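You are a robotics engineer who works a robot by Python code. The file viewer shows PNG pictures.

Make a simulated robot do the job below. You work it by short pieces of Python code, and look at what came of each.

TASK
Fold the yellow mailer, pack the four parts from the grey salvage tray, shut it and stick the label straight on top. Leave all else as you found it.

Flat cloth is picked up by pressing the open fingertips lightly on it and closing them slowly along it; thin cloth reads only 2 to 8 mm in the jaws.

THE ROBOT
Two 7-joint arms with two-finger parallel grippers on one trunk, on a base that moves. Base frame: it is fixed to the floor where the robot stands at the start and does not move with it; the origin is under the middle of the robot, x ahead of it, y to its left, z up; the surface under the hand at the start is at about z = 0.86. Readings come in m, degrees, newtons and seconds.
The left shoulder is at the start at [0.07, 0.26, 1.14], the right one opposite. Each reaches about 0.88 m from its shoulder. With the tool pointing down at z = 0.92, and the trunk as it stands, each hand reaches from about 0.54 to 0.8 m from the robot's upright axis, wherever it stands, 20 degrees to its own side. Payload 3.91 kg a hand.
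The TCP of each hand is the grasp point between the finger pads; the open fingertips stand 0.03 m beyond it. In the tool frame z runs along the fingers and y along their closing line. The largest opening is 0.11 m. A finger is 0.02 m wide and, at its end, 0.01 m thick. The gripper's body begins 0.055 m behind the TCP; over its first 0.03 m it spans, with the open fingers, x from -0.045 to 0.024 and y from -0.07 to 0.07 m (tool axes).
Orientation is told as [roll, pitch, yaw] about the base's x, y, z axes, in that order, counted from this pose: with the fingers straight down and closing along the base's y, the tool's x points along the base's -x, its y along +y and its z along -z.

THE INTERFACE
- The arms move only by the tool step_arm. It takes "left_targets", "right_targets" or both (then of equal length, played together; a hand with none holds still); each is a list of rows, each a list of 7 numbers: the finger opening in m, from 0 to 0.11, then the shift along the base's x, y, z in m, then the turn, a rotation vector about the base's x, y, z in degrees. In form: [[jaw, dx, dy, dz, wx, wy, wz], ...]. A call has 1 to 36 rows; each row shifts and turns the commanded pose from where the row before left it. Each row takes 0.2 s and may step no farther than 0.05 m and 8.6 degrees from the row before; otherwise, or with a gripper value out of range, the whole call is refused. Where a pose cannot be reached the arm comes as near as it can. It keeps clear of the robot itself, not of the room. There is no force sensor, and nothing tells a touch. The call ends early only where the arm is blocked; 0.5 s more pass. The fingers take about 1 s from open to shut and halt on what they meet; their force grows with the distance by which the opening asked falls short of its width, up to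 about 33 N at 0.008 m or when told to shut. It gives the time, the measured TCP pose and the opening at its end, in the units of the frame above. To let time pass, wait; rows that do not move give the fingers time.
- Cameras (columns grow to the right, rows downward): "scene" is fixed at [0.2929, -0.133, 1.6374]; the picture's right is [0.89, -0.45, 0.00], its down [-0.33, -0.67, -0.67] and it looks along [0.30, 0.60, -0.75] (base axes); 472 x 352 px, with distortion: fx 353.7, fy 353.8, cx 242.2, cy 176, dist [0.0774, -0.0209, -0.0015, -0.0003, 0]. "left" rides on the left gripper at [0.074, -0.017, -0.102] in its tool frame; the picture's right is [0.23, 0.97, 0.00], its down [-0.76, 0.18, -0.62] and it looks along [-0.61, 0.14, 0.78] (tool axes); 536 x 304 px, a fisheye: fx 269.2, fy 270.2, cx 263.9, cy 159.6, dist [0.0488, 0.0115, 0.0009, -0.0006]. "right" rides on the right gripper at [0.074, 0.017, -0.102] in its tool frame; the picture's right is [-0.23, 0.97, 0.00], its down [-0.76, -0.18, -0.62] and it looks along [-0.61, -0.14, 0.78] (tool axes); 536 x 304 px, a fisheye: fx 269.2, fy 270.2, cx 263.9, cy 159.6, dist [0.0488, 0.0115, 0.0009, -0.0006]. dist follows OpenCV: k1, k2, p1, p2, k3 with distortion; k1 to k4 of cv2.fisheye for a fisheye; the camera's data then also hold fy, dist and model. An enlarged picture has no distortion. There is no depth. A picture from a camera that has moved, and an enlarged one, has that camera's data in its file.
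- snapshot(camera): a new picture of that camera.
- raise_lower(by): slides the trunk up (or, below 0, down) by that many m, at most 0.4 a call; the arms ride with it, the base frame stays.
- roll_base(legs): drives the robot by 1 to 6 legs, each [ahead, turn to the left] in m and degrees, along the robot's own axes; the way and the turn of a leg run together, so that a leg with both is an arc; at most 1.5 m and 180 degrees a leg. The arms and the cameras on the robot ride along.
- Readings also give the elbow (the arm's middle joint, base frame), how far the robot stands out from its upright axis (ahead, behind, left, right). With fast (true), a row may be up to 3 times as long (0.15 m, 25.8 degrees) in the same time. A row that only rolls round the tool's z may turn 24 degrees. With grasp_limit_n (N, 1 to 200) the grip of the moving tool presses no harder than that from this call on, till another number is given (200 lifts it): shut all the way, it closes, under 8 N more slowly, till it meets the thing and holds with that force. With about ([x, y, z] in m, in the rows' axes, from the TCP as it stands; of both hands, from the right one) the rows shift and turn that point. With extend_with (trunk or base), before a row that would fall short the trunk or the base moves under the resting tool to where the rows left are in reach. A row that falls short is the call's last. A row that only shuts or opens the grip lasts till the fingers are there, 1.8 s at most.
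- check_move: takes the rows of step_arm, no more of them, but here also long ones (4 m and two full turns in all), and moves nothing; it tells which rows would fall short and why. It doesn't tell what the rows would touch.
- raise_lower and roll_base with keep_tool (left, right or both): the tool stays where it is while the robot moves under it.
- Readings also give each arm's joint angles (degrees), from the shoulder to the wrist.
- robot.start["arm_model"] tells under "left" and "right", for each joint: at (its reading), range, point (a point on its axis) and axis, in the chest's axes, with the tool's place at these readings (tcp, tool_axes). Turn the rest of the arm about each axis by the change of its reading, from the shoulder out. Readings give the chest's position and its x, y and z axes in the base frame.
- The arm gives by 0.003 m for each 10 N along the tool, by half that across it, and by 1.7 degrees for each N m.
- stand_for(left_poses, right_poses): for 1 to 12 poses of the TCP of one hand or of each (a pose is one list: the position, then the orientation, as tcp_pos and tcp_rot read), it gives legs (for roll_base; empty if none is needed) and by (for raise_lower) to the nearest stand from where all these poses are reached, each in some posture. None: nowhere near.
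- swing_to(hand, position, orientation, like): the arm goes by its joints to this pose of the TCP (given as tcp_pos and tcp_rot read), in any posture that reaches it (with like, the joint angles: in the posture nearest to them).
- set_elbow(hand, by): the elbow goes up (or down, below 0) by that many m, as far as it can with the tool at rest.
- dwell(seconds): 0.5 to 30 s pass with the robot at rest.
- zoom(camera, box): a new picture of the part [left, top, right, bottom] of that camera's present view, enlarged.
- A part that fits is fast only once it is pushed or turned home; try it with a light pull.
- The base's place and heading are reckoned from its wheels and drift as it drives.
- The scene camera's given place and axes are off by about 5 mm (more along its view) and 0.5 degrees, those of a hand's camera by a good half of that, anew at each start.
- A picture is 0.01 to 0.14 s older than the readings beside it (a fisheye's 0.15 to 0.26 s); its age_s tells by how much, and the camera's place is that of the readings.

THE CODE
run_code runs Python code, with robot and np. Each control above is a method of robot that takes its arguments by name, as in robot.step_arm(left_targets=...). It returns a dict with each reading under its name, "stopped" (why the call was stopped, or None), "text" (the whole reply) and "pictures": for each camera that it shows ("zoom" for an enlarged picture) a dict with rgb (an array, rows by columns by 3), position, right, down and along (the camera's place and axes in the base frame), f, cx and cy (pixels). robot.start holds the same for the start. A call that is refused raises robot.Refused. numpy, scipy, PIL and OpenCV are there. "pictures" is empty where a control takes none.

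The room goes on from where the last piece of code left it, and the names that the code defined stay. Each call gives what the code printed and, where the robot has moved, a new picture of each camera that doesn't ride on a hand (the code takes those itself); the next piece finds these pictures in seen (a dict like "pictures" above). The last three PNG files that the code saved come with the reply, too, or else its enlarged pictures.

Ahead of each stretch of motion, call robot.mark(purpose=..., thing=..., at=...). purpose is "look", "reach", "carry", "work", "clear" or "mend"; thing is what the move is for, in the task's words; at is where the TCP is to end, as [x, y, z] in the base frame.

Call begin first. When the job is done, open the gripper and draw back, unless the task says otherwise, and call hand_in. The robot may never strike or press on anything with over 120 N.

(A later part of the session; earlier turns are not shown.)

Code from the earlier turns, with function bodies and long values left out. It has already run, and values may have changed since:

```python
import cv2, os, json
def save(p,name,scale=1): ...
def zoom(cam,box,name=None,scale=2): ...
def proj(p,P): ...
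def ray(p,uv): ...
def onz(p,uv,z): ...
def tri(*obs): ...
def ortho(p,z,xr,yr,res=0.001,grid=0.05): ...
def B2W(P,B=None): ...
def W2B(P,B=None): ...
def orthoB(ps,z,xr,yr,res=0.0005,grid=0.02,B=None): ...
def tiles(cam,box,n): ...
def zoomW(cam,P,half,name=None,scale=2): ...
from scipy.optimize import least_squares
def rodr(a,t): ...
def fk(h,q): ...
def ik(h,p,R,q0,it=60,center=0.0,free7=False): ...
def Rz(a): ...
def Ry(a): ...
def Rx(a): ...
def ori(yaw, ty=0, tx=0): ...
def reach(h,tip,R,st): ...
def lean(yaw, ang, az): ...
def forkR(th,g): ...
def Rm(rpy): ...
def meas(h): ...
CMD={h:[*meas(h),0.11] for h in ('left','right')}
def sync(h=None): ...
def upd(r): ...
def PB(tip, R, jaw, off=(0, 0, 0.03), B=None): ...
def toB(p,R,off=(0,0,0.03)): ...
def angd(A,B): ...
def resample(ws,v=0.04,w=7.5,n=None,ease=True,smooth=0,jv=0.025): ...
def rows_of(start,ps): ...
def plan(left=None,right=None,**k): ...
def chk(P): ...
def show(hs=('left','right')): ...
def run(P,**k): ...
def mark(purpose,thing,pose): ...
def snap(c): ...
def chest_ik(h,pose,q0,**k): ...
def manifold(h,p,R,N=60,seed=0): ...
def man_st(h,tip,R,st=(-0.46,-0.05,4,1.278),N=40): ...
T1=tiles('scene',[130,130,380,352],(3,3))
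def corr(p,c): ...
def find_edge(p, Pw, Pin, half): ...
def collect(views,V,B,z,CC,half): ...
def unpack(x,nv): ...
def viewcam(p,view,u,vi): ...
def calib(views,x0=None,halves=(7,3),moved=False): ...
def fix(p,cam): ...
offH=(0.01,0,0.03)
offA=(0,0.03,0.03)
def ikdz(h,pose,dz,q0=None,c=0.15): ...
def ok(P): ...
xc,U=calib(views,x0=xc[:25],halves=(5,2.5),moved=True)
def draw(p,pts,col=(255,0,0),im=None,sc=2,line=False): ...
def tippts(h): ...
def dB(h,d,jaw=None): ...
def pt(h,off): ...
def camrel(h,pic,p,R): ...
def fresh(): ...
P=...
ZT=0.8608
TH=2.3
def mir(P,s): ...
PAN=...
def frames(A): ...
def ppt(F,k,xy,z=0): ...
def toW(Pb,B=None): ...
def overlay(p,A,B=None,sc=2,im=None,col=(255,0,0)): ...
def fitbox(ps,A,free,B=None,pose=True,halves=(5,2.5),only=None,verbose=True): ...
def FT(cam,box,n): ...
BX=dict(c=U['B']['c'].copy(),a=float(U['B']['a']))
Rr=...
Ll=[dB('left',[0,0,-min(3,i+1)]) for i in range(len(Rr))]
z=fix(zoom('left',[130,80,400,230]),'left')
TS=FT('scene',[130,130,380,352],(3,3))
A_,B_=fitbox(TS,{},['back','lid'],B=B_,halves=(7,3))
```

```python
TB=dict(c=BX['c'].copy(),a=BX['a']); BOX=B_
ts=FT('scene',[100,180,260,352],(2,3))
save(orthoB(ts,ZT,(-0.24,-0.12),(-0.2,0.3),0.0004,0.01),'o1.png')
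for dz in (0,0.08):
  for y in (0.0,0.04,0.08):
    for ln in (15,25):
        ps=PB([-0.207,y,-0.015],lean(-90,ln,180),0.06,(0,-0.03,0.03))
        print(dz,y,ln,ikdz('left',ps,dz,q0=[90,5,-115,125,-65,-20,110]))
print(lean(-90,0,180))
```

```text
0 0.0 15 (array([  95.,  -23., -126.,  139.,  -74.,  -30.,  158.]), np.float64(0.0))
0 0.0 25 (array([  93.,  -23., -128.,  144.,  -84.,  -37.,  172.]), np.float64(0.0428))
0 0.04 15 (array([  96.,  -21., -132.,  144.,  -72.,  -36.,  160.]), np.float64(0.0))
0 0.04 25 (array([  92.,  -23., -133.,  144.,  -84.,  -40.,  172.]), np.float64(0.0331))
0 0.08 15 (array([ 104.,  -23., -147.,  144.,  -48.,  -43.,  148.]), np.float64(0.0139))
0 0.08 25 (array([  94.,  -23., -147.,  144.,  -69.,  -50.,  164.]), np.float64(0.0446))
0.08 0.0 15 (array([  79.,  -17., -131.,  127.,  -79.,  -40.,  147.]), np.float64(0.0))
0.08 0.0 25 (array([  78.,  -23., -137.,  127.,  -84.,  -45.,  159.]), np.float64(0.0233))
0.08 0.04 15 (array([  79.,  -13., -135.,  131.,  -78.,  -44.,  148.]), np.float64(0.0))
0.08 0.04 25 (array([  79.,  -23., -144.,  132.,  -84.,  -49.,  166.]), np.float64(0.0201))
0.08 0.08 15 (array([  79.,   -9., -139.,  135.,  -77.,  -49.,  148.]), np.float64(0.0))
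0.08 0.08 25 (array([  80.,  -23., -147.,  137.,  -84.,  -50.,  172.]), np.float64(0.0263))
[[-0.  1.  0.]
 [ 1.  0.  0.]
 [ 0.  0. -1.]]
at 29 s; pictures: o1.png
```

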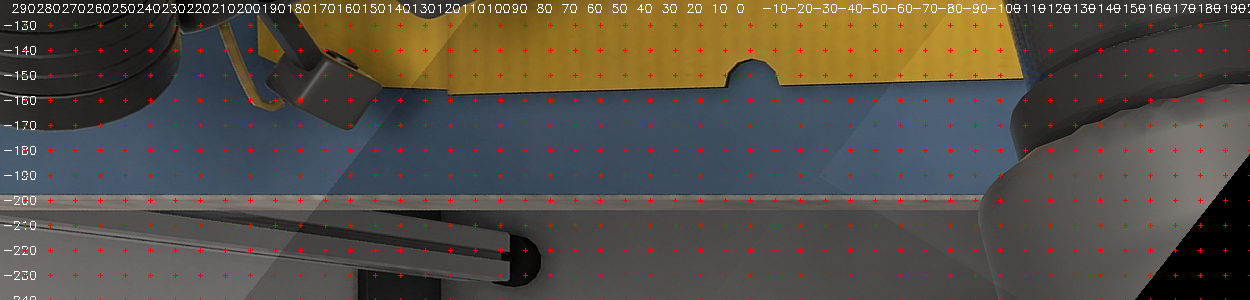

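```python
RV=lean(180,0,0)
r_dn=PB([0.045,-0.072,0.0023-0.003],RV,0.07,B=BOX); r_up=PB([0.045,-0.072,0.012],RV,0.07,B=BOX); r_hi=PB([0.06,-0.08,0.06],RV,0.07,B=BOX)
BT=dict(c=B2W(np.array([-0.0555,0.002]),TB),a=TB['a'])
RL=lean(-90,20,180); offLA=(0,-0.055,0.03)
print('tool y in box axes',RL[:,1])
l_hi=PB([-0.158,0.06,0.06],RL,0.11,offLA,B=BT)
mark('reach','yellow mailer base and front wall',r_dn)
upd(robot.raise_lower(by=0.08))
for h in CMD: CMD[h][0]=CMD[h][0]+[0,0,0.08]
show()
P=plan(left=[l_hi],right=[r_hi,r_up],v=0.035,smooth=1)
if ok(P): run(P); print(pt('left',offLA)); save(snap('left'),'l.png',1.5)
```

```text
tool y in box axes [0.93969262 0.         0.34202014]
l tipB [-27.8  45.1  81.7] zB [ 0.54 -0.45 -0.71] err [ 1.7 -1.4 -0.4] 0.4 jaw 0.11 q [58, 43, -95, 132, -27, -56, 93] el [-0.15  0.44  1.16]
r tipB [ 235.4 -130.7  101.2] zB [ 0.02  0.07 -1.  ] err [ 0.1  2.2 -1.6] 0.2 jaw 0.0602 q [90, -11, -137, 26, -59, 42, -38] el [-0.02 -0.22  1.3 ]
left hand would fall short: row 8, 9, 10 (row 8: joint 3, 4 at its end (1 is at the shoulder); short by 0.009 m and 3.0 degrees; the last pose is in reach with the trunk moved by 0.05 m; with extend_with the robot looks for a place from which the rows are in reach)
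at 31 s; pictures: scene
```

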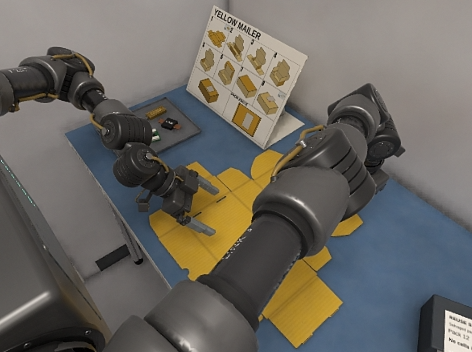

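```python
def frontpose(th,y=0.045,l0=19,B=None,inter=1.5,s=12.):
    # finger A (robot side) of the left hand under/behind the front wall at angle th
    lam=np.interp(th,[0,20,65,90],[l0,l0,15,0]); jaw=np.interp(th,[0,45,90,120],[0.11,0.11,0.06,0.05]); t=np.radians(th); l=np.radians(lam)
    e=np.array([-np.cos(t),np.sin(t)]); n=np.array([np.sin(t),np.cos(t)]); H=np.array([-80.3,1.15])
    if th+lam<88: tip=H+76.5*e-1.15*n+s*np.array([np.sin(l),-np.cos(l)])+inter*np.array([np.cos(l),np.sin(l)])
    else: tip=H+62*e-1.15*n
    return PB([tip[0]/1e3,y,tip[1]/1e3],lean(-90,lam,180),jaw,(0,-jaw/2,0.03),B=B or BT)
for y,l0 in((0.045,19),(0.03,17)):
    print(y,l0)
    for th in (0,20,45,65,90,120): print('  ',th,ikdz('left',frontpose(th,y,l0),0,q0=[85,-5,-125,130,-70,-35,140]))
l_dn=frontpose(0,0.035,17,inter=-3); l_hi=[l_dn[0]+[0,0,0.035],l_dn[1],0.11]
P=plan(left=[l_hi,l_dn]+[frontpose(t,0.035,17) for t in range(0,121,15)],right=[r_hi,r_up],v=0.035,w=8); print(len(P['left']),ok(P))
```

```text
0.045 19
   0 (array([  82.,  -15., -137.,  133.,  -79.,  -46.,  153.]), np.float64(0.0))
   20 (array([  88.,  -17., -136.,  137.,  -77.,  -43.,  155.]), np.float64(0.0))
   45 (array([  93.,  -10., -130.,  138.,  -73.,  -37.,  145.]), np.float64(0.0))
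   65 (array([  95.,   -6., -127.,  137.,  -71.,  -33.,  138.]), np.float64(0.0))
   90 (array([  91.,    9., -117.,  124.,  -67.,  -14.,  111.]), np.float64(0.0))
   120 (array([  90.,   10., -116.,  119.,  -67.,  -12.,  104.]), np.float64(0.0))
0.03 17
   0 (array([  82.,  -13., -134.,  130.,  -77.,  -43.,  147.]), np.float64(0.0))
   20 (array([  87.,  -15., -132.,  134.,  -76.,  -40.,  149.]), np.float64(0.0))
   45 (array([  93.,  -11., -128.,  135.,  -73.,  -35.,  143.]), np.float64(0.0))
   65 (array([  95.,   -8., -126.,  135.,  -71.,  -31.,  138.]), np.float64(0.0))
   90 (array([  91.,    6., -117.,  123.,  -67.,  -13.,  112.]), np.float64(0.0))
   120 (array([  90.,    8., -116.,  117.,  -67.,  -12.,  105.]), np.float64(0.0))
16 True
at 31 s; pictures: scene
```

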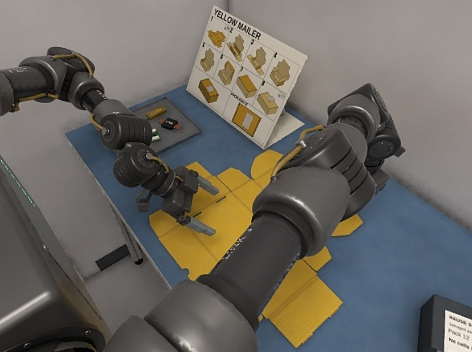

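```python
BIAS={'left':np.array([1.0,-1.8,-1.0]),'right':np.array([-0.5,2.0,-1.4])}
for h in CMD: CMD[h][0]=CMD[h][0]+Rz(BX['a'])@BIAS[h]/1e3
l_dn=frontpose(0,0.035,17,inter=-4); l_hi=[l_dn[0]+[0,0,0.035],l_dn[1],0.11]
P=plan(left=[l_hi],right=[r_hi,r_up],v=0.035,smooth=1)
mark('reach','yellow mailer base and front wall',r_dn)
run(P)
run(plan(right=[r_dn],n=3))
r_drag=PB([0.045,-0.072,0.0023-0.003],RV,0.07,B=BT)
mark('work','yellow mailer (slide front wall over the table edge)',r_drag)
run(plan(left=[l_dn],right=[r_drag],n=8))
BX=dict(BT)
TS=FT('scene',[110,130,380,352],(3,3)); A_,B_=fitbox(TS,{},[],B=BT,halves=(12,6,3))
save(overlay(fix(snap('left'),'left'),{},B_,sc=1.8),'l.png'); save(overlay(fix(snap('right'),'right'),{},B_,sc=1.8),'r.png')
```

```text
l tipB [-159.7   38.7   39.4] zB [ 0.29  0.   -0.96] err [0.4 1.6 1. ] 0.1 jaw 0.11 q [90, -18, -135, 138, -74, -40, 155] el [-0.04  0.08  1.3 ]
r tipB [ 50.2 -68.4  12.5] zB [-0.    0.01 -1.  ] err [ 1.2 -0.4  0.5] 0.4 jaw 0.0697 q [83, -1, -113, 77, -66, -1, -11] el [-0.01 -0.27  1.26]
r tipB [ 49.4 -68.4   2.8] zB [-0. -0. -1.] err [ 0.3 -0.4  3.5] 0.1 jaw 0.0697 q [82, -1, -114, 76, -65, -2, -12] el [-0.01 -0.27  1.26]
l tipB [-160.2   39.5    5.2] zB [ 0.29  0.   -0.96] err [-0.2  2.4  1.8] 0.2 jaw 0.11 q [85, -16, -138, 132, -73, -43, 149] el [-0.04  0.08  1.26]
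r tipB [ -9.1 -70.2   2.3] zB [ 0.01  0.   -1.  ] err [ 1.2 -0.2  3. ] 0.5 jaw 0.07 q [81, 1, -112, 90, -68, -10, 1] el [-0.01 -0.29  1.25]
pose vs BX [ 8.5 -2.1] 3.34 {}
   n/res {'beL': (1, 0.3), 'iL': (2, 0.4), 'iR': (8, 0.6)}
at 37 s; pictures: scene, l.png, r.png
```

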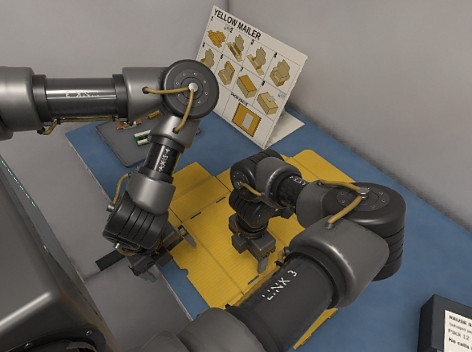

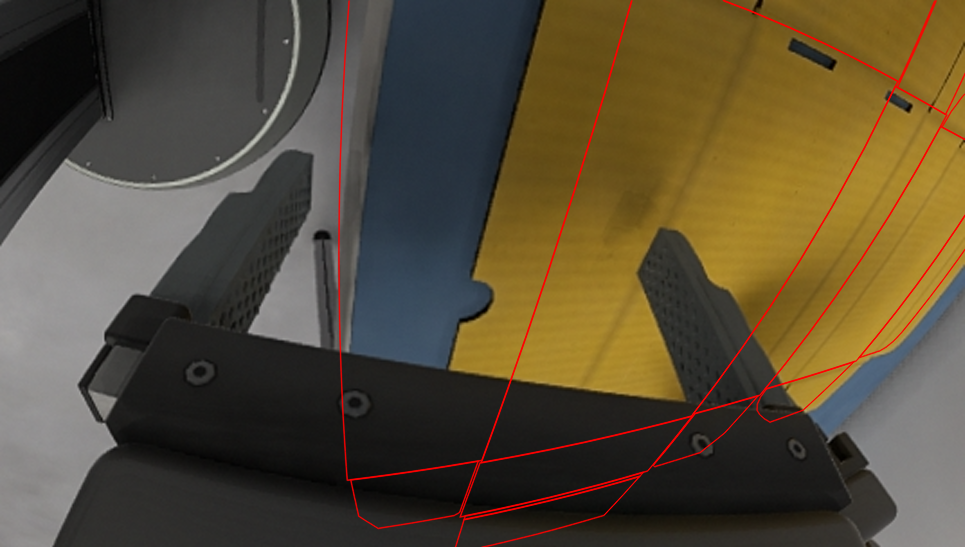

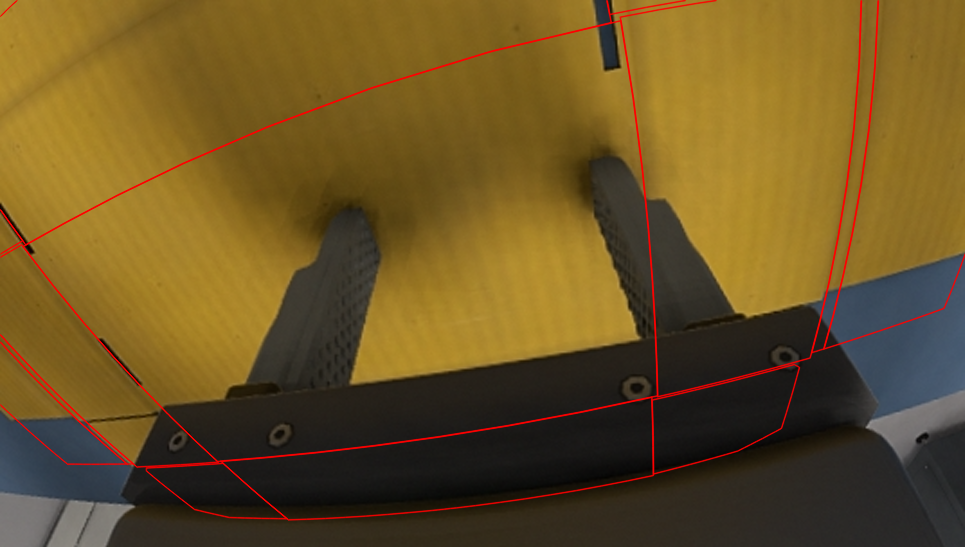

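```python
BX=dict(TB)
TS=FT('scene',[110,130,380,352],(3,3)); A_,B_=fitbox(TS,{},[],B=BOX,halves=(6,3))
TLx=FT('left',[180,0,536,230],(3,2)); TRx=FT('right',[0,0,536,230],(4,2))
fitbox(TLx,{},[],B=B_,halves=(6,3)); fitbox(TRx,{},[],B=B_,halves=(6,3))
z=fix(zoom('right',[280,50,380,150]),'right'); save(draw(z,tippts('right'),sc=1.2),'c1.png')
```

```text
pose vs BX [-0.   2.7] 1.4 {}
   n/res {'base': (32, 0.1), 'beL': (13, 0.1), 'fL': (6, 0.4), 'feL': (8, 0.5), 'front': (14, 0.0), 'iL': (22, 0.1), 'iR': (7, 0.0), 'oL': (15, 0.1), 'tuck': (16, 0.3)}
pose vs BX [-0.2  1. ] 2.08 {}
   n/res {'base': (13, 0.4), 'beL': (7, 0.4), 'fR': (3, 0.0), 'feL': (4, 0.1), 'front': (9, 0.4), 'oL': (7, 0.4), 'tuck': (5, 0.1)}
pose vs BX [-2.   3.9] 1.5 {}
   n/res {'base': (22, 0.3), 'feL': (12, 0.3), 'iL': (9, 0.1), 'iR': (16, 0.1), 'oL': (8, 0.2), 'oR': (4, 0.2)}
at 37 s; pictures: c1.png
```

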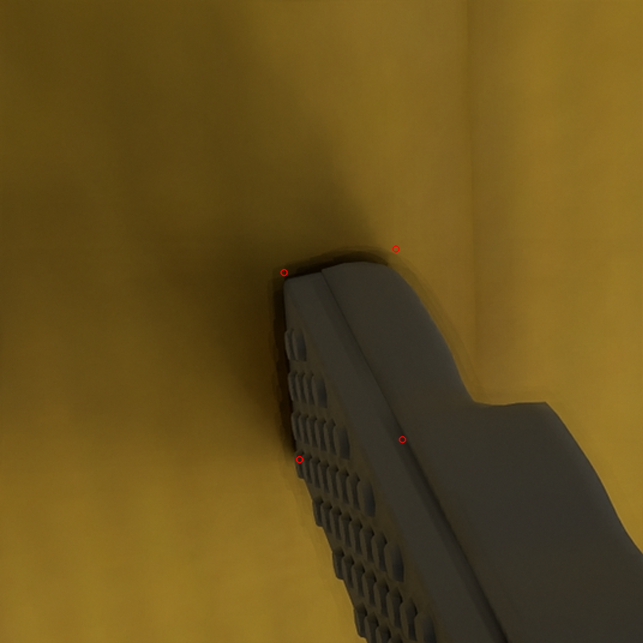

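```python
BOX=B_
RLp=lean(-90,2.5,0); offLf=(0,0.055,0.03); offRn=(-0.01,0,0.03)
def Lp(x,z,B): return PB([x,0.24,z],RLp,0.11,offLf,B=B)
def Rp(x,z,B): return PB([x,-0.245,z],RV,0.04,offRn,B=B)
lw=[dB('left',[5,0,40]),PB([-0.02,0.16,0.045],lean(-90,5,180),0.11),Lp(0.087,0.025,BOX),Lp(0.087,0.008,BOX)]
rw=[dB('right',[5,-5,25]),Rp(0.087,0.03,BOX),Rp(0.087,0.008,BOX)]
P=plan(left=lw,right=rw,v=0.04,smooth=1)
mark('mend','yellow mailer (hook the side wings)',Rp(0.087,0,BOX))
if ok(P):
    run(P); print(pt('left',offLf),pt('right',offRn))
    save(overlay(fix(snap('left'),'left'),{},BOX,sc=1.5),'l.png'); save(overlay(fix(snap('right'),'right'),{},BOX,sc=1.5),'r.png')
```

```text
l tipB [ 25.5 244.6  12.5] zB [-0.05  0.   -1.  ] err [-0.6  1.2  2.1] 0.2 jaw 0.11 q [90, 34, -124, 97, -57, -1, 61] el [-0.08  0.4   1.3 ]
r tipB [ 102.3 -242.3    8. ] zB [-0.  0. -1.] err [-0.7 -2.5  0. ] 0.1 jaw 0.04 q [86, 20, -117, 81, -62, 0, -28] el [-0.02 -0.41  1.27]
[ 80.5 245.8  10. ] [  92.3 -242.6    8. ]
at 40 s; pictures: scene, l.png, r.png
```

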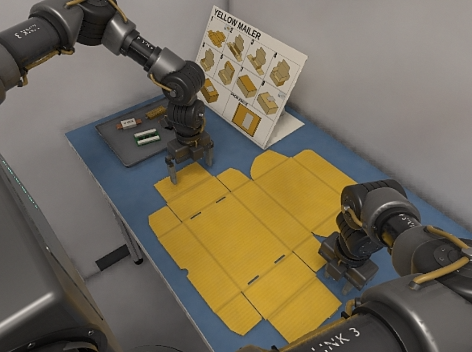

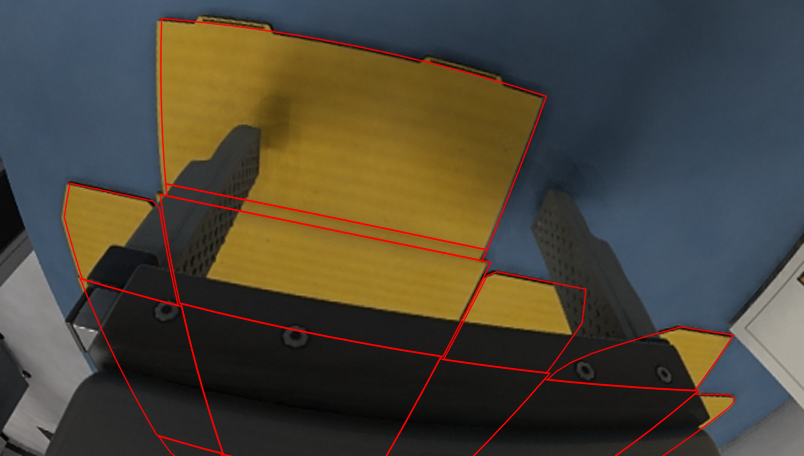

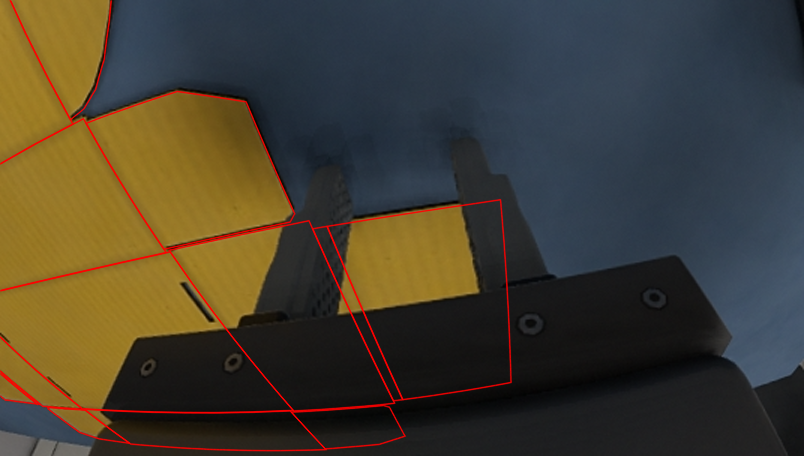

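```python
def bias(h,d): CMD[h][0]=CMD[h][0]+Rz(BX['a'])@np.array(d,float)/1e3
bias('left',[0,1.6,1.6]); bias('right',[0.4,-0.9,0.2])
mark('mend','yellow mailer (draw the front wall over the table edge)',Rp(0.0752,0,BT))
P1=plan(left=[Lp(0.085,-0.001,BOX)],right=[Rp(0.085,-0.0012,BOX)],n=2)
P2={'left':resample([P1['left'][-1],Lp(0.0752,-0.001,BT)],n=9),'right':resample([P1['right'][-1],Rp(0.0752,-0.0012,BT)],n=9)}
run({h:P1[h]+P2[h] for h in P1}); print(pt('left',offLf),pt('right',offRn))
BX=dict(BT)
TS=FT('scene',[110,130,380,352],(3,3)); A_,B_=fitbox(TS,{},[],B=BT,halves=(8,4,2.5))
```

```text
l tipB [-34.3 240.8   1.1] zB [-0.04 -0.   -1.  ] err [ 0.8 -1.1 -0.3] 0.3 jaw 0.11 q [88, 38, -124, 109, -57, -10, 66] el [-0.09  0.42  1.29]
r tipB [  30.3 -242.4   -1. ] zB [-0.  0. -1.] err [0.6 0.5 0.2] 0.2 jaw 0.04 q [84, 25, -115, 98, -63, -10, -16] el [-0.02 -0.44  1.27]
[ 20.6 240.8  -1. ] [  20.3 -242.5   -1. ]
pose vs BX [0.4 0.8] -0.21 {}
   n/res {'base': (34, 0.1), 'beL': (26, 0.2), 'beR': (22, 0.3), 'fL': (15, 0.3), 'feL': (13, 0.5), 'feR': (13, 0.5), 'front': (1, 0.0), 'iL': (23, 0.0), 'iR': (16, 0.1), 'oL': (20, 0.2), 'oR': (22, 0.2), 'tuck': (18, 0.2)}
at 43 s; pictures: scene, 202_zoom.png, 203_zoom.png, 204_zoom.png
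```

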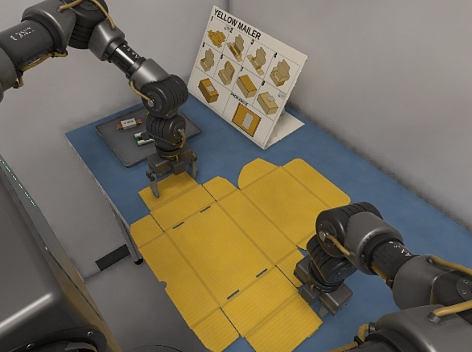

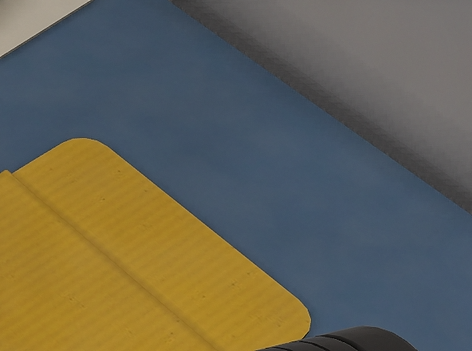

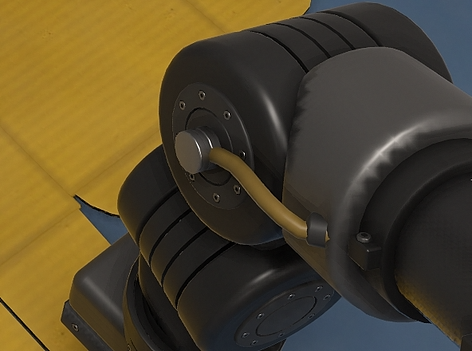

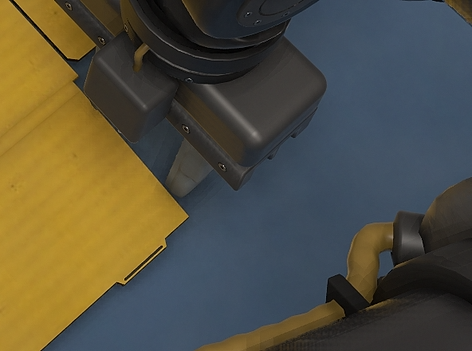

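```python
BOX=B_; BX=dict(BOX)
r_dn=PB([0.045,-0.072,0.0023-0.0055],RV,0.07); r_up=PB([0.045,-0.072,0.012],RV,0.07)
l_dn=frontpose(0,0.035,17,B=BOX,inter=-4); l_hi=[l_dn[0]+[0,0,0.030],l_dn[1],0.11]
lw=[dB('left',[3,-2,18]),PB([-0.05,0.14,0.04],lean(-90,7,180),0.11),l_hi]
rw=[dB('right',[3,2,18]),PB([0.06,-0.12,0.03],RV,0.06),r_up]
P=plan(left=lw,right=rw,v=0.04,smooth=1)
Q={'left':resample([P['left'][-1],l_dn],n=4),'right':resample([P['right'][-1],r_dn],n=4)}
P={h:P[h]+Q[h] for h in P}
mark('reach','yellow mailer front wall',l_dn)
if ok(P):
    run(P); print(pt('left',offLA))
    save(overlay(fix(snap('left'),'left'),{},BOX,sc=1.5),'l.png'); save(overlay(fix(snap('right'),'right'),{},BOX,sc=1.5),'r.png')
    z=fix(zoom('left',[120,50,240,170]),'left'); save(draw(z,tippts('left'),sc=1.2),'c1.png')
```

```text
l tipB [-105.8   33.1   13.4] zB [ 0.27  0.   -0.96] err [-0.5 -1.9 10.2] 1.6 jaw 0.1074 q [84, -13, -134, 133, -75, -41, 146] el [0.02 0.1  1.27]
r tipB [ 44.4 -72.7   3.8] zB [ 0. -0. -1.] err [-0.6 -0.6  7. ] 0.1 jaw 0.0697 q [81, 1, -112, 90, -68, -9, 1] el [ 0.05 -0.29  1.25]
[-158.8   33.6   -1.3]
at 46 s; pictures: scene, l.png, r.png, c1.png
```

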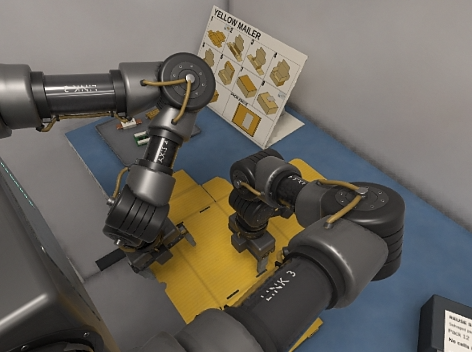

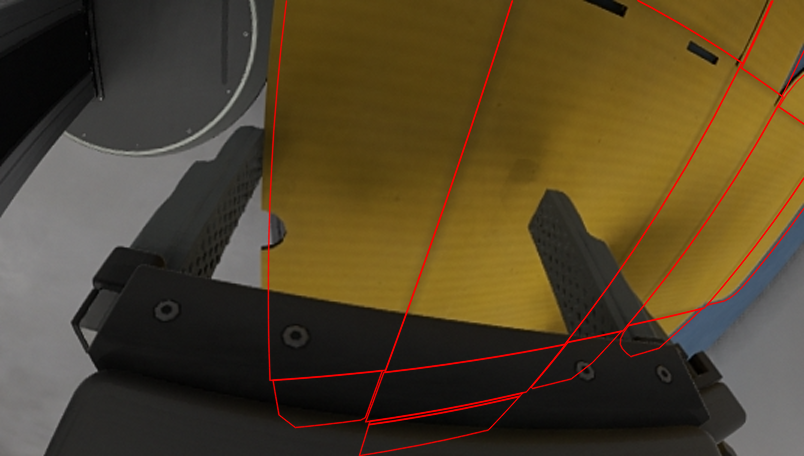

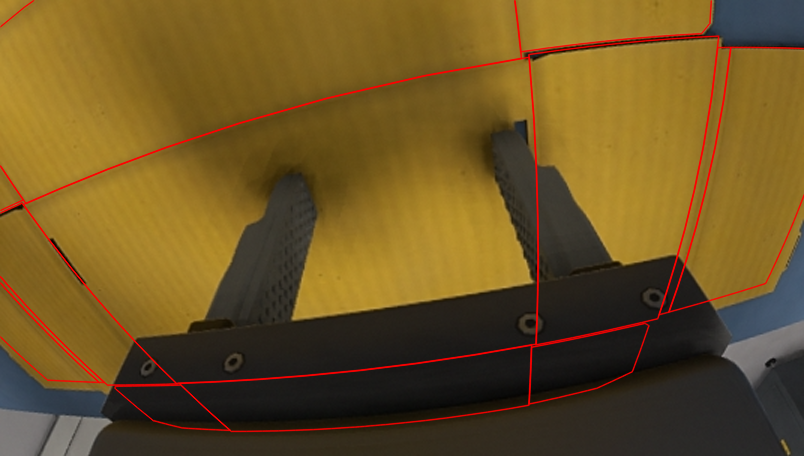

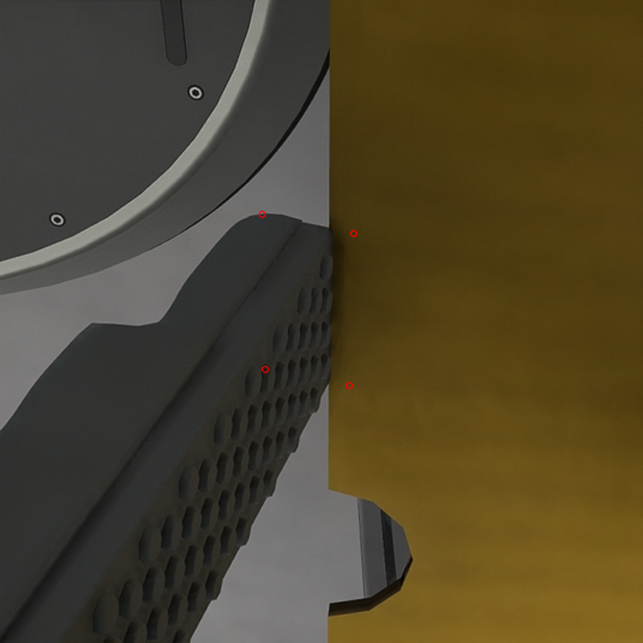

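```python
l_dn=frontpose(0,0.035,17,B=BOX,inter=-5.5)
mark('mend','yellow mailer front wall',l_dn)
a=dB('left',[-1,0,9]); b=dB('left',[-7,0,14]); c=[l_dn[0]-0.008*l_dn[1][:,2],l_dn[1],0.11]
run({'left':[a,b,dB('left',[-8,0,12]),c,l_dn]}); print(pt('left',offLA))
TS=FT('scene',[110,130,380,352],(3,3)); A_,B_=fitbox(TS,{},['front'],B=BOX,halves=(6,3))
save(overlay(fix(snap('left'),'left'),{},B_,sc=1.5),'l.png')
z=fix(zoom('left',[120,50,240,170]),'left'); save(draw(z,tippts('left'),sc=1.2),'c1.png')
```

```text
l tipB [-107.7   33.5    3.3] zB [ 0.3   0.   -0.95] err [-1.9 -1.5  0.2] 0.4 jaw 0.1101 q [82, -15, -136, 132, -76, -44, 149] el [0.01 0.09 1.25]
[-160.2   33.3  -13.1]
pose vs BX [-1.8 -0.7] 0.26 {'front': np.float64(1.8)}
   n/res {'base': (29, 0.1), 'beL': (24, 0.1), 'front': (1, 0.0), 'iL': (12, 0.1), 'iR': (7, 0.0), 'oL': (12, 0.2), 'tuck': (9, 0.4)}
at 47 s; pictures: scene, l.png, c1.png
```

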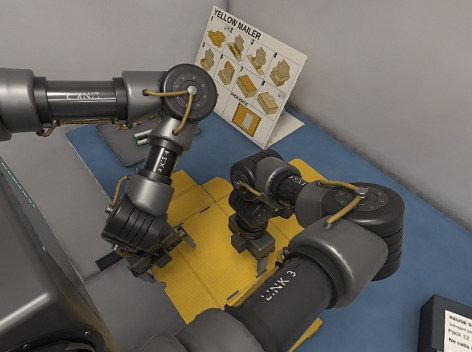

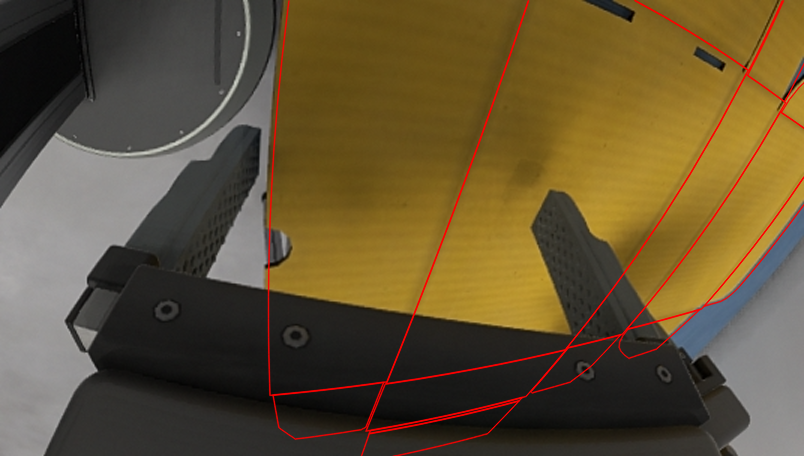

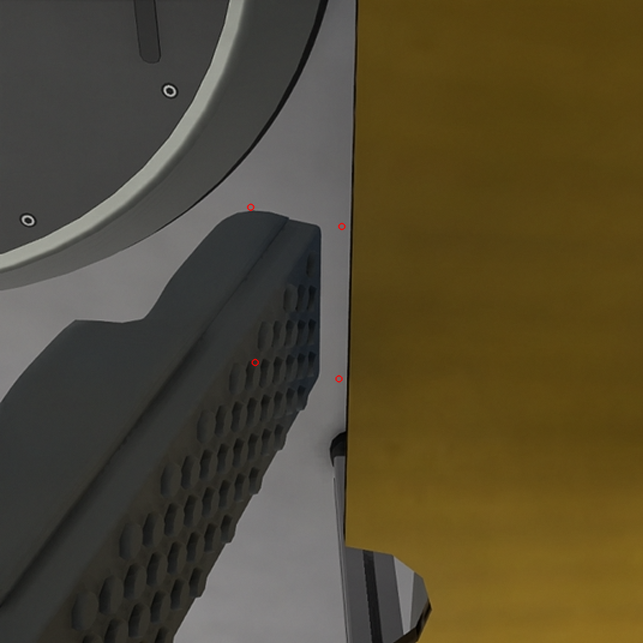

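```python
BOX=B_; BX=dict(BOX)
ps=[frontpose(0,0.035,17,B=BOX,inter=-1.5),frontpose(0,0.035,17,B=BOX,inter=2)]+[frontpose(t,0.035,17,B=BOX,inter=2.5) for t in (4,10,18,26,34,42,50)]
mark('work','yellow mailer front wall (fold up)',ps[-1])
run({'left':ps}); print(pt('left',offLA)); show(['right'])
A_={'front':48}
save(overlay(fix(snap('left'),'left'),A_,BOX,sc=1.5),'l.png'); save(overlay(fix(snap('right'),'right'),A_,BOX,sc=1.5),'r.png')
```

```text
l tipB [-76.6  35.3  62.5] zB [ 0.27  0.   -0.96] err [-2.1  0.1  0.3] 0.3 jaw 0.1045 q [93, -9, -127, 136, -74, -34, 143] el [0.03 0.13 1.32]
[-129.6   35.4   47.7]
r tipB [ 47.5 -71.4   2.3] zB [ 0.  0. -1.] err [1.1 0.1 5.5] 0.3 jaw 0.0699 q [81, 1, -112, 90, -68, -9, 1] el [ 0.04 -0.29  1.25]
at 49 s; pictures: scene, l.png, r.png
```

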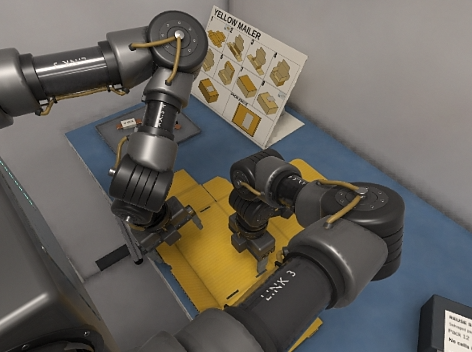

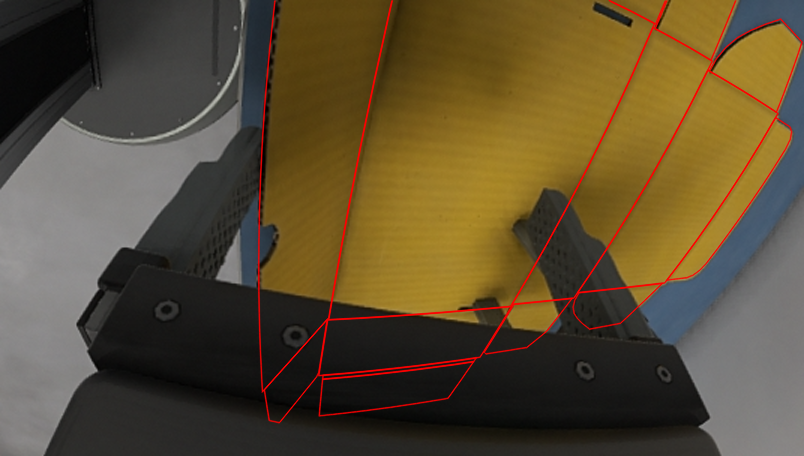

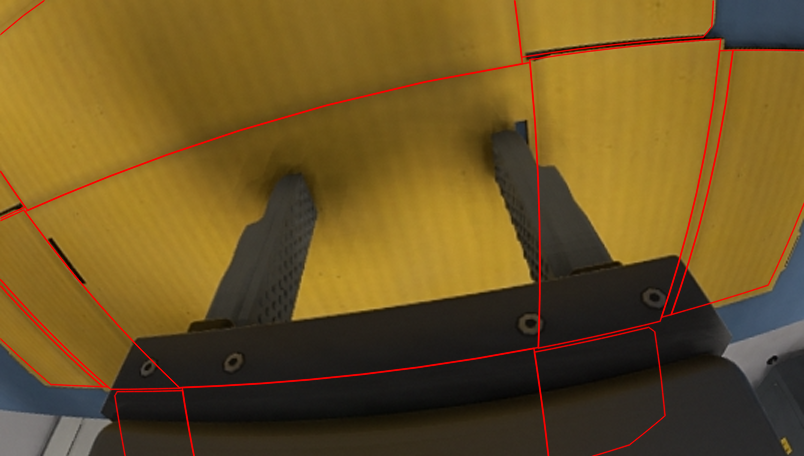

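```python
ps=[frontpose(t,0.035,17,B=BOX,inter=2.5) for t in (57,65,73,82,91,100,108,115,120)]
back=PB([-0.078,0.035,0.050],lean(-90,0,180),0.085)
ps+=resample([ps[-1],back],n=5)
mark('work','yellow mailer front wall (fold up)',back)
run({'left':ps}); show(['right'])
TS=FT('scene',[110,130,300,352],(2,3))
for a0 in (80,90,100): A_,B_=fitbox(TS,{'front':a0},['front'],B=BOX,halves=(8,4))
save(overlay(fix(snap('left'),'left'),{'front':90},BOX,sc=1.5),'l.png'); save(overlay(fix(zoom('scene',[110,190,290,340]),'scene'),{'front':90},BOX,sc=1.8),'s.png')
```

```text
l tipB [-78.5  32.9  48.9] zB [-0.  0. -1.] err [-0.5 -2.2 -1.1] 0.2 jaw 0.0852 q [91, 3, -122, 126, -64, -17, 117] el [0.04 0.21 1.31]
r tipB [ 46.5 -71.    1.5] zB [ 0.  0. -1.] err [0.1 0.4 4.7] 0.2 jaw 0.0696 q [81, 1, -112, 90, -68, -9, 1] el [ 0.04 -0.29  1.25]
pose vs BX [1.4 0.9] -0.62 {'front': np.float64(77.4)}
   n/res {'base': (22, 0.1), 'beL': (25, 0.1), 'iL': (10, 0.1), 'iR': (2, 0.1), 'oL': (13, 0.1), 'tuck': (2, 0.0)}
pose vs BX [1.4 0.9] -0.62 {'front': np.float64(87.6)}
   n/res {'base': (22, 0.1), 'beL': (25, 0.1), 'iL': (10, 0.1), 'iR': (2, 0.1), 'oL': (13, 0.1), 'tuck': (2, 0.0)}
pose vs BX [1.4 0.9] -0.62 {'front': np.float64(89.9)}
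   n/res {'base': (22, 0.1), 'beL': (25, 0.1), 'iL': (10, 0.1), 'iR': (2, 0.1), 'oL': (13, 0.1), 'tuck': (2, 0.0)}
at 52 s; pictures: scene, l.png, s.png
```

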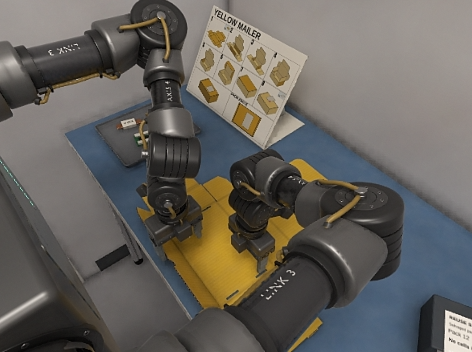

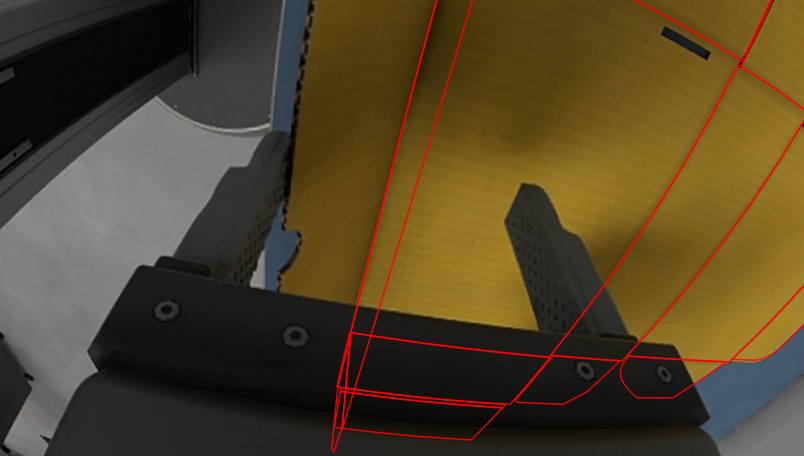

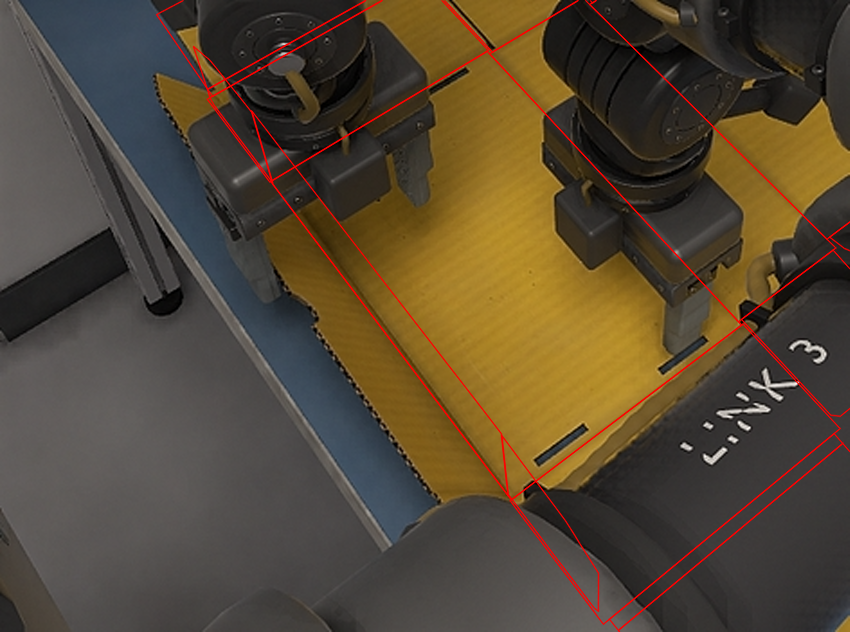

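```python
A_,B_=fitbox(TS,{'front':58},['front'],B=BOX,halves=(8,4))
back=PB([-0.092,0.035,0.025],lean(-90,0,180),0.11)
mark('look','yellow mailer front wall (spring-back)',back)
run(plan(left=[back],n=5))
TS=FT('scene',[110,130,300,352],(2,3))
for a0 in (35,45,55): A_,B_=fitbox(TS,{'front':a0},['front'],B=BOX,halves=(8,4))
save(overlay(fix(snap('left'),'left'),A_,B_,sc=1.5),'l.png')
```

```text
pose vs BX [1.3 0.9] -0.65 {'front': np.float64(57.5)}
   n/res {'base': (22, 0.1), 'beL': (25, 0.1), 'feL': (5, 0.7), 'feR': (2, 0.8), 'front': (6, 0.2), 'iL': (10, 0.1), 'iR': (2, 0.1), 'oL': (13, 0.2), 'tuck': (2, 0.2)}
l tipB [-93.4  33.1  25.8] zB [ 0.  0. -1.] err [-1.5 -2.   0.8] 0.2 jaw 0.1101 q [87, 2, -123, 126, -64, -22, 118] el [0.04 0.2  1.29]
pose vs BX [1.4 0.9] -0.62 {'front': np.float64(35.0)}
   n/res {'base': (26, 0.1), 'beL': (25, 0.1), 'iL': (1, 0.1), 'iR': (2, 0.1), 'oL': (13, 0.2), 'tuck': (2, 0.1)}
pose vs BX [1.4 0.9] -0.62 {'front': np.float64(42.4)}
   n/res {'base': (26, 0.1), 'beL': (25, 0.1), 'feL': (1, 0.0), 'iL': (1, 0.1), 'iR': (2, 0.1), 'oL': (13, 0.2), 'tuck': (2, 0.1)}
pose vs BX [1.4 0.9] -0.64 {'front': np.float64(53.7)}
   n/res {'base': (26, 0.1), 'beL': (25, 0.1), 'feL': (7, 0.4), 'front': (5, 0.1), 'iL': (1, 0.1), 'iR': (3, 0.1), 'oL': (13, 0.2), 'tuck': (2, 0.2)}
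at 54 s; pictures: scene, l.png
```

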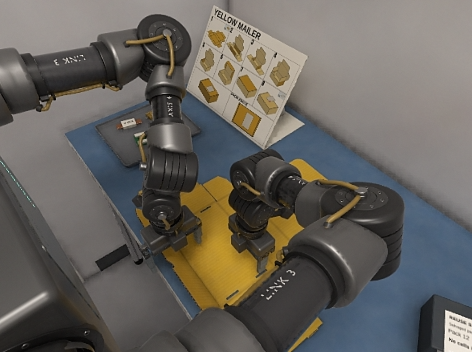

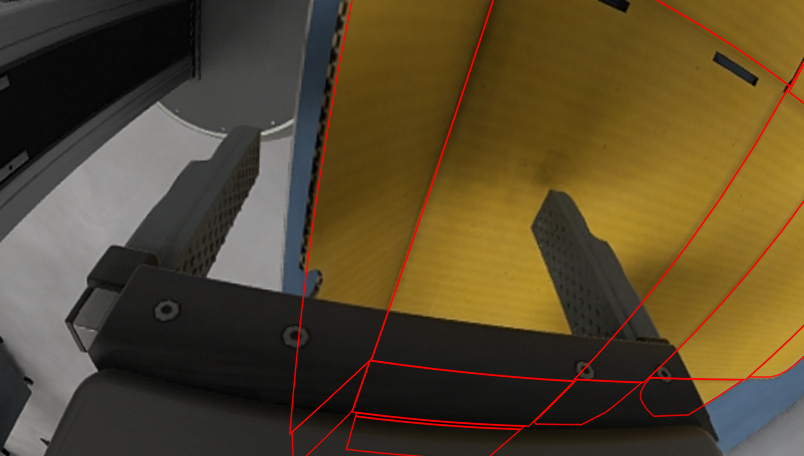

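```python
BOX=B_; BX=dict(BOX); ANG={'front':90}
bias('left',[-1.2,-1.2,0.2])
RP=lean(-90,0,180)
pin=PB([-0.0803,0.04,0.022],RP,0.0)
mark('reach','yellow mailer front wall (pinch)',pin)
ps=resample([list(CMD['left']),[pin[0],pin[1],0.012]],n=7)+[pin]
run({'left':ps})
# blank's next place, and roll about the left ear's end
BN=dict(c=B2W(np.array([-0.018,-0.015]),TB),a=TB['a'])
def carried(pose,B1,B2,rho=0,ypiv=0.197,dz=0):
    t,R=toBB(pose,B1); piv=np.array([0,ypiv,0]); Rr=Rx(-rho)
    return PB(Rr@(t-piv)+piv+[0,0,dz],Rr@R,pose[2],B=B2)
def toBB(pose,B): return W2B(pose[0]+pose[1]@np.array([0,0,0.03]),B)-[0,0,ZT],Rz(-B['a'])@pose[1]
RS=lean(-90,60,-90)
def stick(tip,R=RS,B=None): return PB(np.array(tip)/1e3,R,0.0,B=B)
print(RS.round(2))
l_roll=carried(pin,BOX,BN,8.5)
s_pre=stick([178,-190,16],B=BN)
rw=[dB('right',[0,-10,35]),PB([0.12,-0.19,0.07],lean(225,30,-90),0.03),stick([178,-215,45],B=BN)]
P=plan(right=rw,v=0.04,smooth=1); print(len(P['right']),ok(P))
for th,tip in((0,[178,-120,13]),(90,[92,-120,97]),(175,[15,-100,18])): print(ikdz('right',stick(tip,B=BN),0,q0=[70,25,-100,70,-30,40,-130]))
```

```text
l tipB [-79.5  41.1  22.8] zB [ 0.01  0.   -1.  ] err [0.5 1.  0.8] 0.6 jaw 0.0025 q [87, 5, -124, 124, -63, -21, 113] el [0.03 0.21 1.29]
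[[-0.    1.   -0.  ]
 [ 0.5   0.    0.87]
 [ 0.87  0.   -0.5 ]]
17 True
(array([  67.,   25., -108.,   54.,  -12.,   44., -128.]), np.float64(0.0))
(array([  66.,   42.,  -92.,   91.,  -26.,   23., -129.]), np.float64(0.0))
(array([  54.,   41.,  -95.,   96.,  -19.,   14., -136.]), np.float64(0.0))
at 56 s; pictures: scene
```

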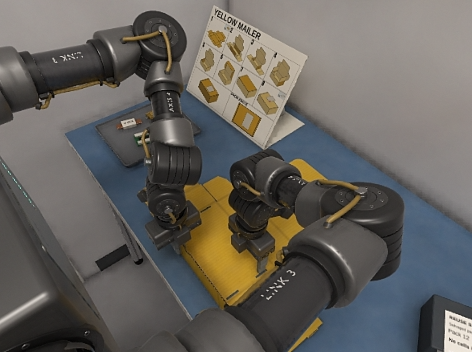

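```python
rw=[dB('right',[0,-10,35]),PB([0.12,-0.19,0.07],lean(225,30,-90),0.03),stick([178,-215,35],B=BN)]
P=plan(right=rw,v=0.04,smooth=1); n=len(P['right'])
start=list(CMD['left'])
P['left']=[start]*(n-7)+resample([start,carried(pin,BOX,dict(c=0.6*BOX['c']+0.4*BN['c'],a=BOX['a']),3.5,dz=0.001),l_roll],n=7)
mark('reach','yellow mailer lid (get under it)',rw[-1])
if ok(P):
    run(P); BX=dict(BN)
    save(snap('right'),'r.png',1.5); save(snap('left'),'l.png',1.5); zoom('scene',[130,130,400,352],'s.png',1.8)
```

```text
r tipB [ 219.5 -231.    37.3] zB [-0.01  0.86 -0.5 ] err [ 1.8 -0.1  2.4] 0.4 jaw 0.0004 q [71, 34, -114, 56, -10, 52, -128] el [-0.01 -0.5   1.2 ]
l tipB [-41.9  25.3  46.3] zB [ 0.01 -0.14 -0.99] err [ 1.  -1.6  1.4] 0.9 jaw 0.0025 q [89, 13, -119, 122, -57, -18, 102] el [0.02 0.27 1.3 ]
at 60 s; pictures: scene, r.png, l.png, s.png
```

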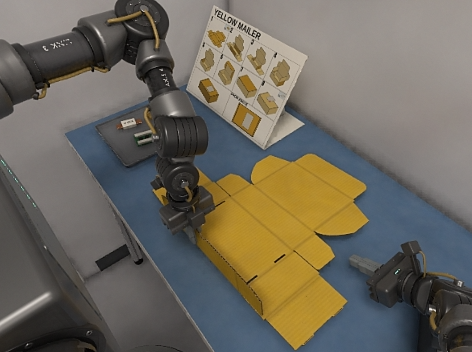

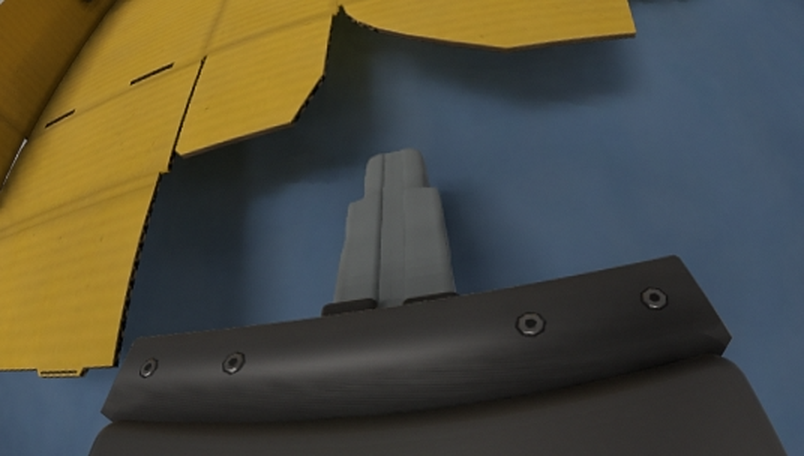

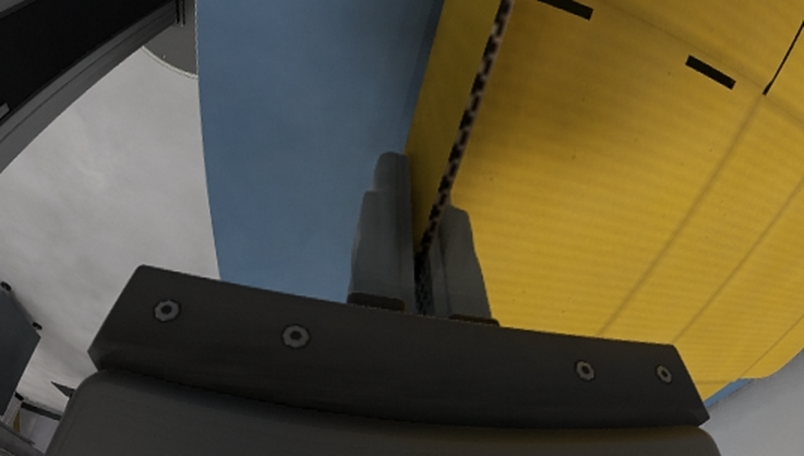

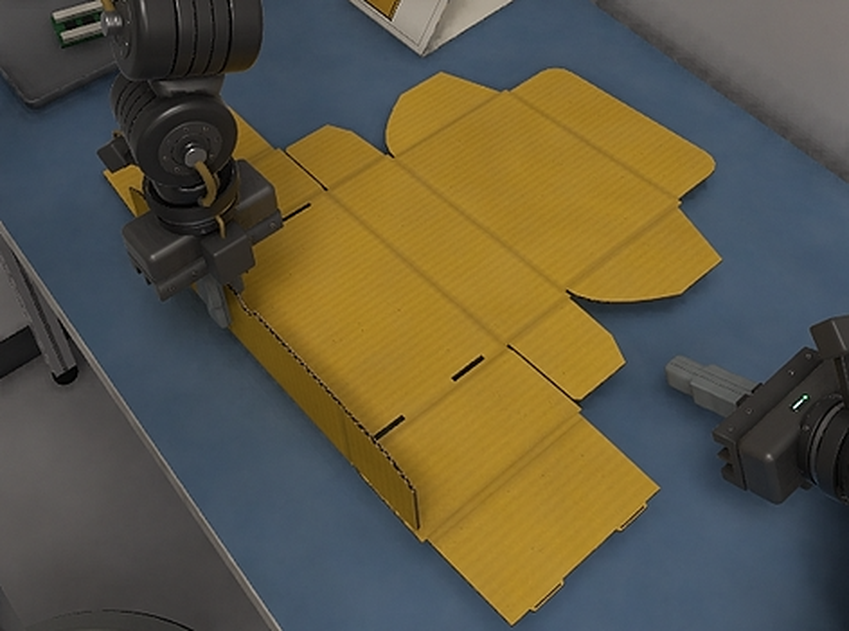

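```python
def frames(A):
    F={}
    for k,(par,hp,ax,_,_) in PAN.items():
        if par is None: F[k]=(Rx(A.get('roll',0))@Ry(A.get('pitch',0)),np.array([0,0,TH/2+A.get('dz',0)])); continue
        Rp,tp=F[par]; Rr=rodr(np.array(ax,float),np.radians(A.get(k,0))); h=np.array([hp[0],hp[1],0.]); F[k]=(Rp@Rr,Rp@(h-Rr@h)+tp)
    return F
TS=FT('scene',[130,130,380,352],(3,3)); TRx=FT('right',[0,0,450,270],(3,2)); TLx=FT('left',[300,0,536,270],(2,2))
A0={'front':88,'roll':-7.5,'dz':24,'pitch':1.5,'oL':6}
fr=['front','roll','pitch','dz','oL','oR','sR','back','lid','fR','fL','beR','beL','tuck']
A_,B_=fitbox(TS+TRx+TLx,A0,fr,B=BN,halves=(14,10,6,3))
F=frames(A_); print((ppt(F,'fR',[(178,-150),(188,-157),(178,-120)])*1e3).round(), (ppt(F,'iR',[(0,-283)])*1e3).round())
save(overlay(fix(zoom('scene',[130,130,400,352]),'scene'),A_,B_,sc=1.8),'s.png'); save(overlay(fix(snap('right'),'right'),A_,B_,sc=1.5),'r.png')
```

```text
pose vs BX [1.9 1.9] 0.69 {'front': np.float64(89.4), 'roll': np.float64(-8.1), 'pitch': np.float64(0.8), 'dz': np.float64(28.2), 'oL': np.float64(3.8), 'oR': np.float64(-1.4), 'sR': np.float64(3.0), 'back': np.float64(-0.5), 'lid': np.float64(0.5), 'fR': np.float64(1.0), 'fL': np.float64(1.7), 'beR': np.float64(-0.6), 'beL': np.float64(1.6), 'tuck': np.float64(-0.1)}
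   n/res {'base': (39, 0.4), 'beL': (34, 0.1), 'beR': (42, 0.3), 'fL': (17, 0.1), 'fR': (21, 0.1), 'feL': (2, 1.2), 'feR': (12, 0.6), 'front': (14, 0.4), 'iL': (26, 0.5), 'iR': (35, 0.4), 'oL': (17, 1.0), 'oR': (28, 0.3), 'tuck': (24, 0.3)}
[[ 178. -149.   48.]
 [ 188. -156.   49.]
 [ 178. -119.   43.]] [[   0. -280.   70.]]
at 60 s; pictures: s.png, r.png
```

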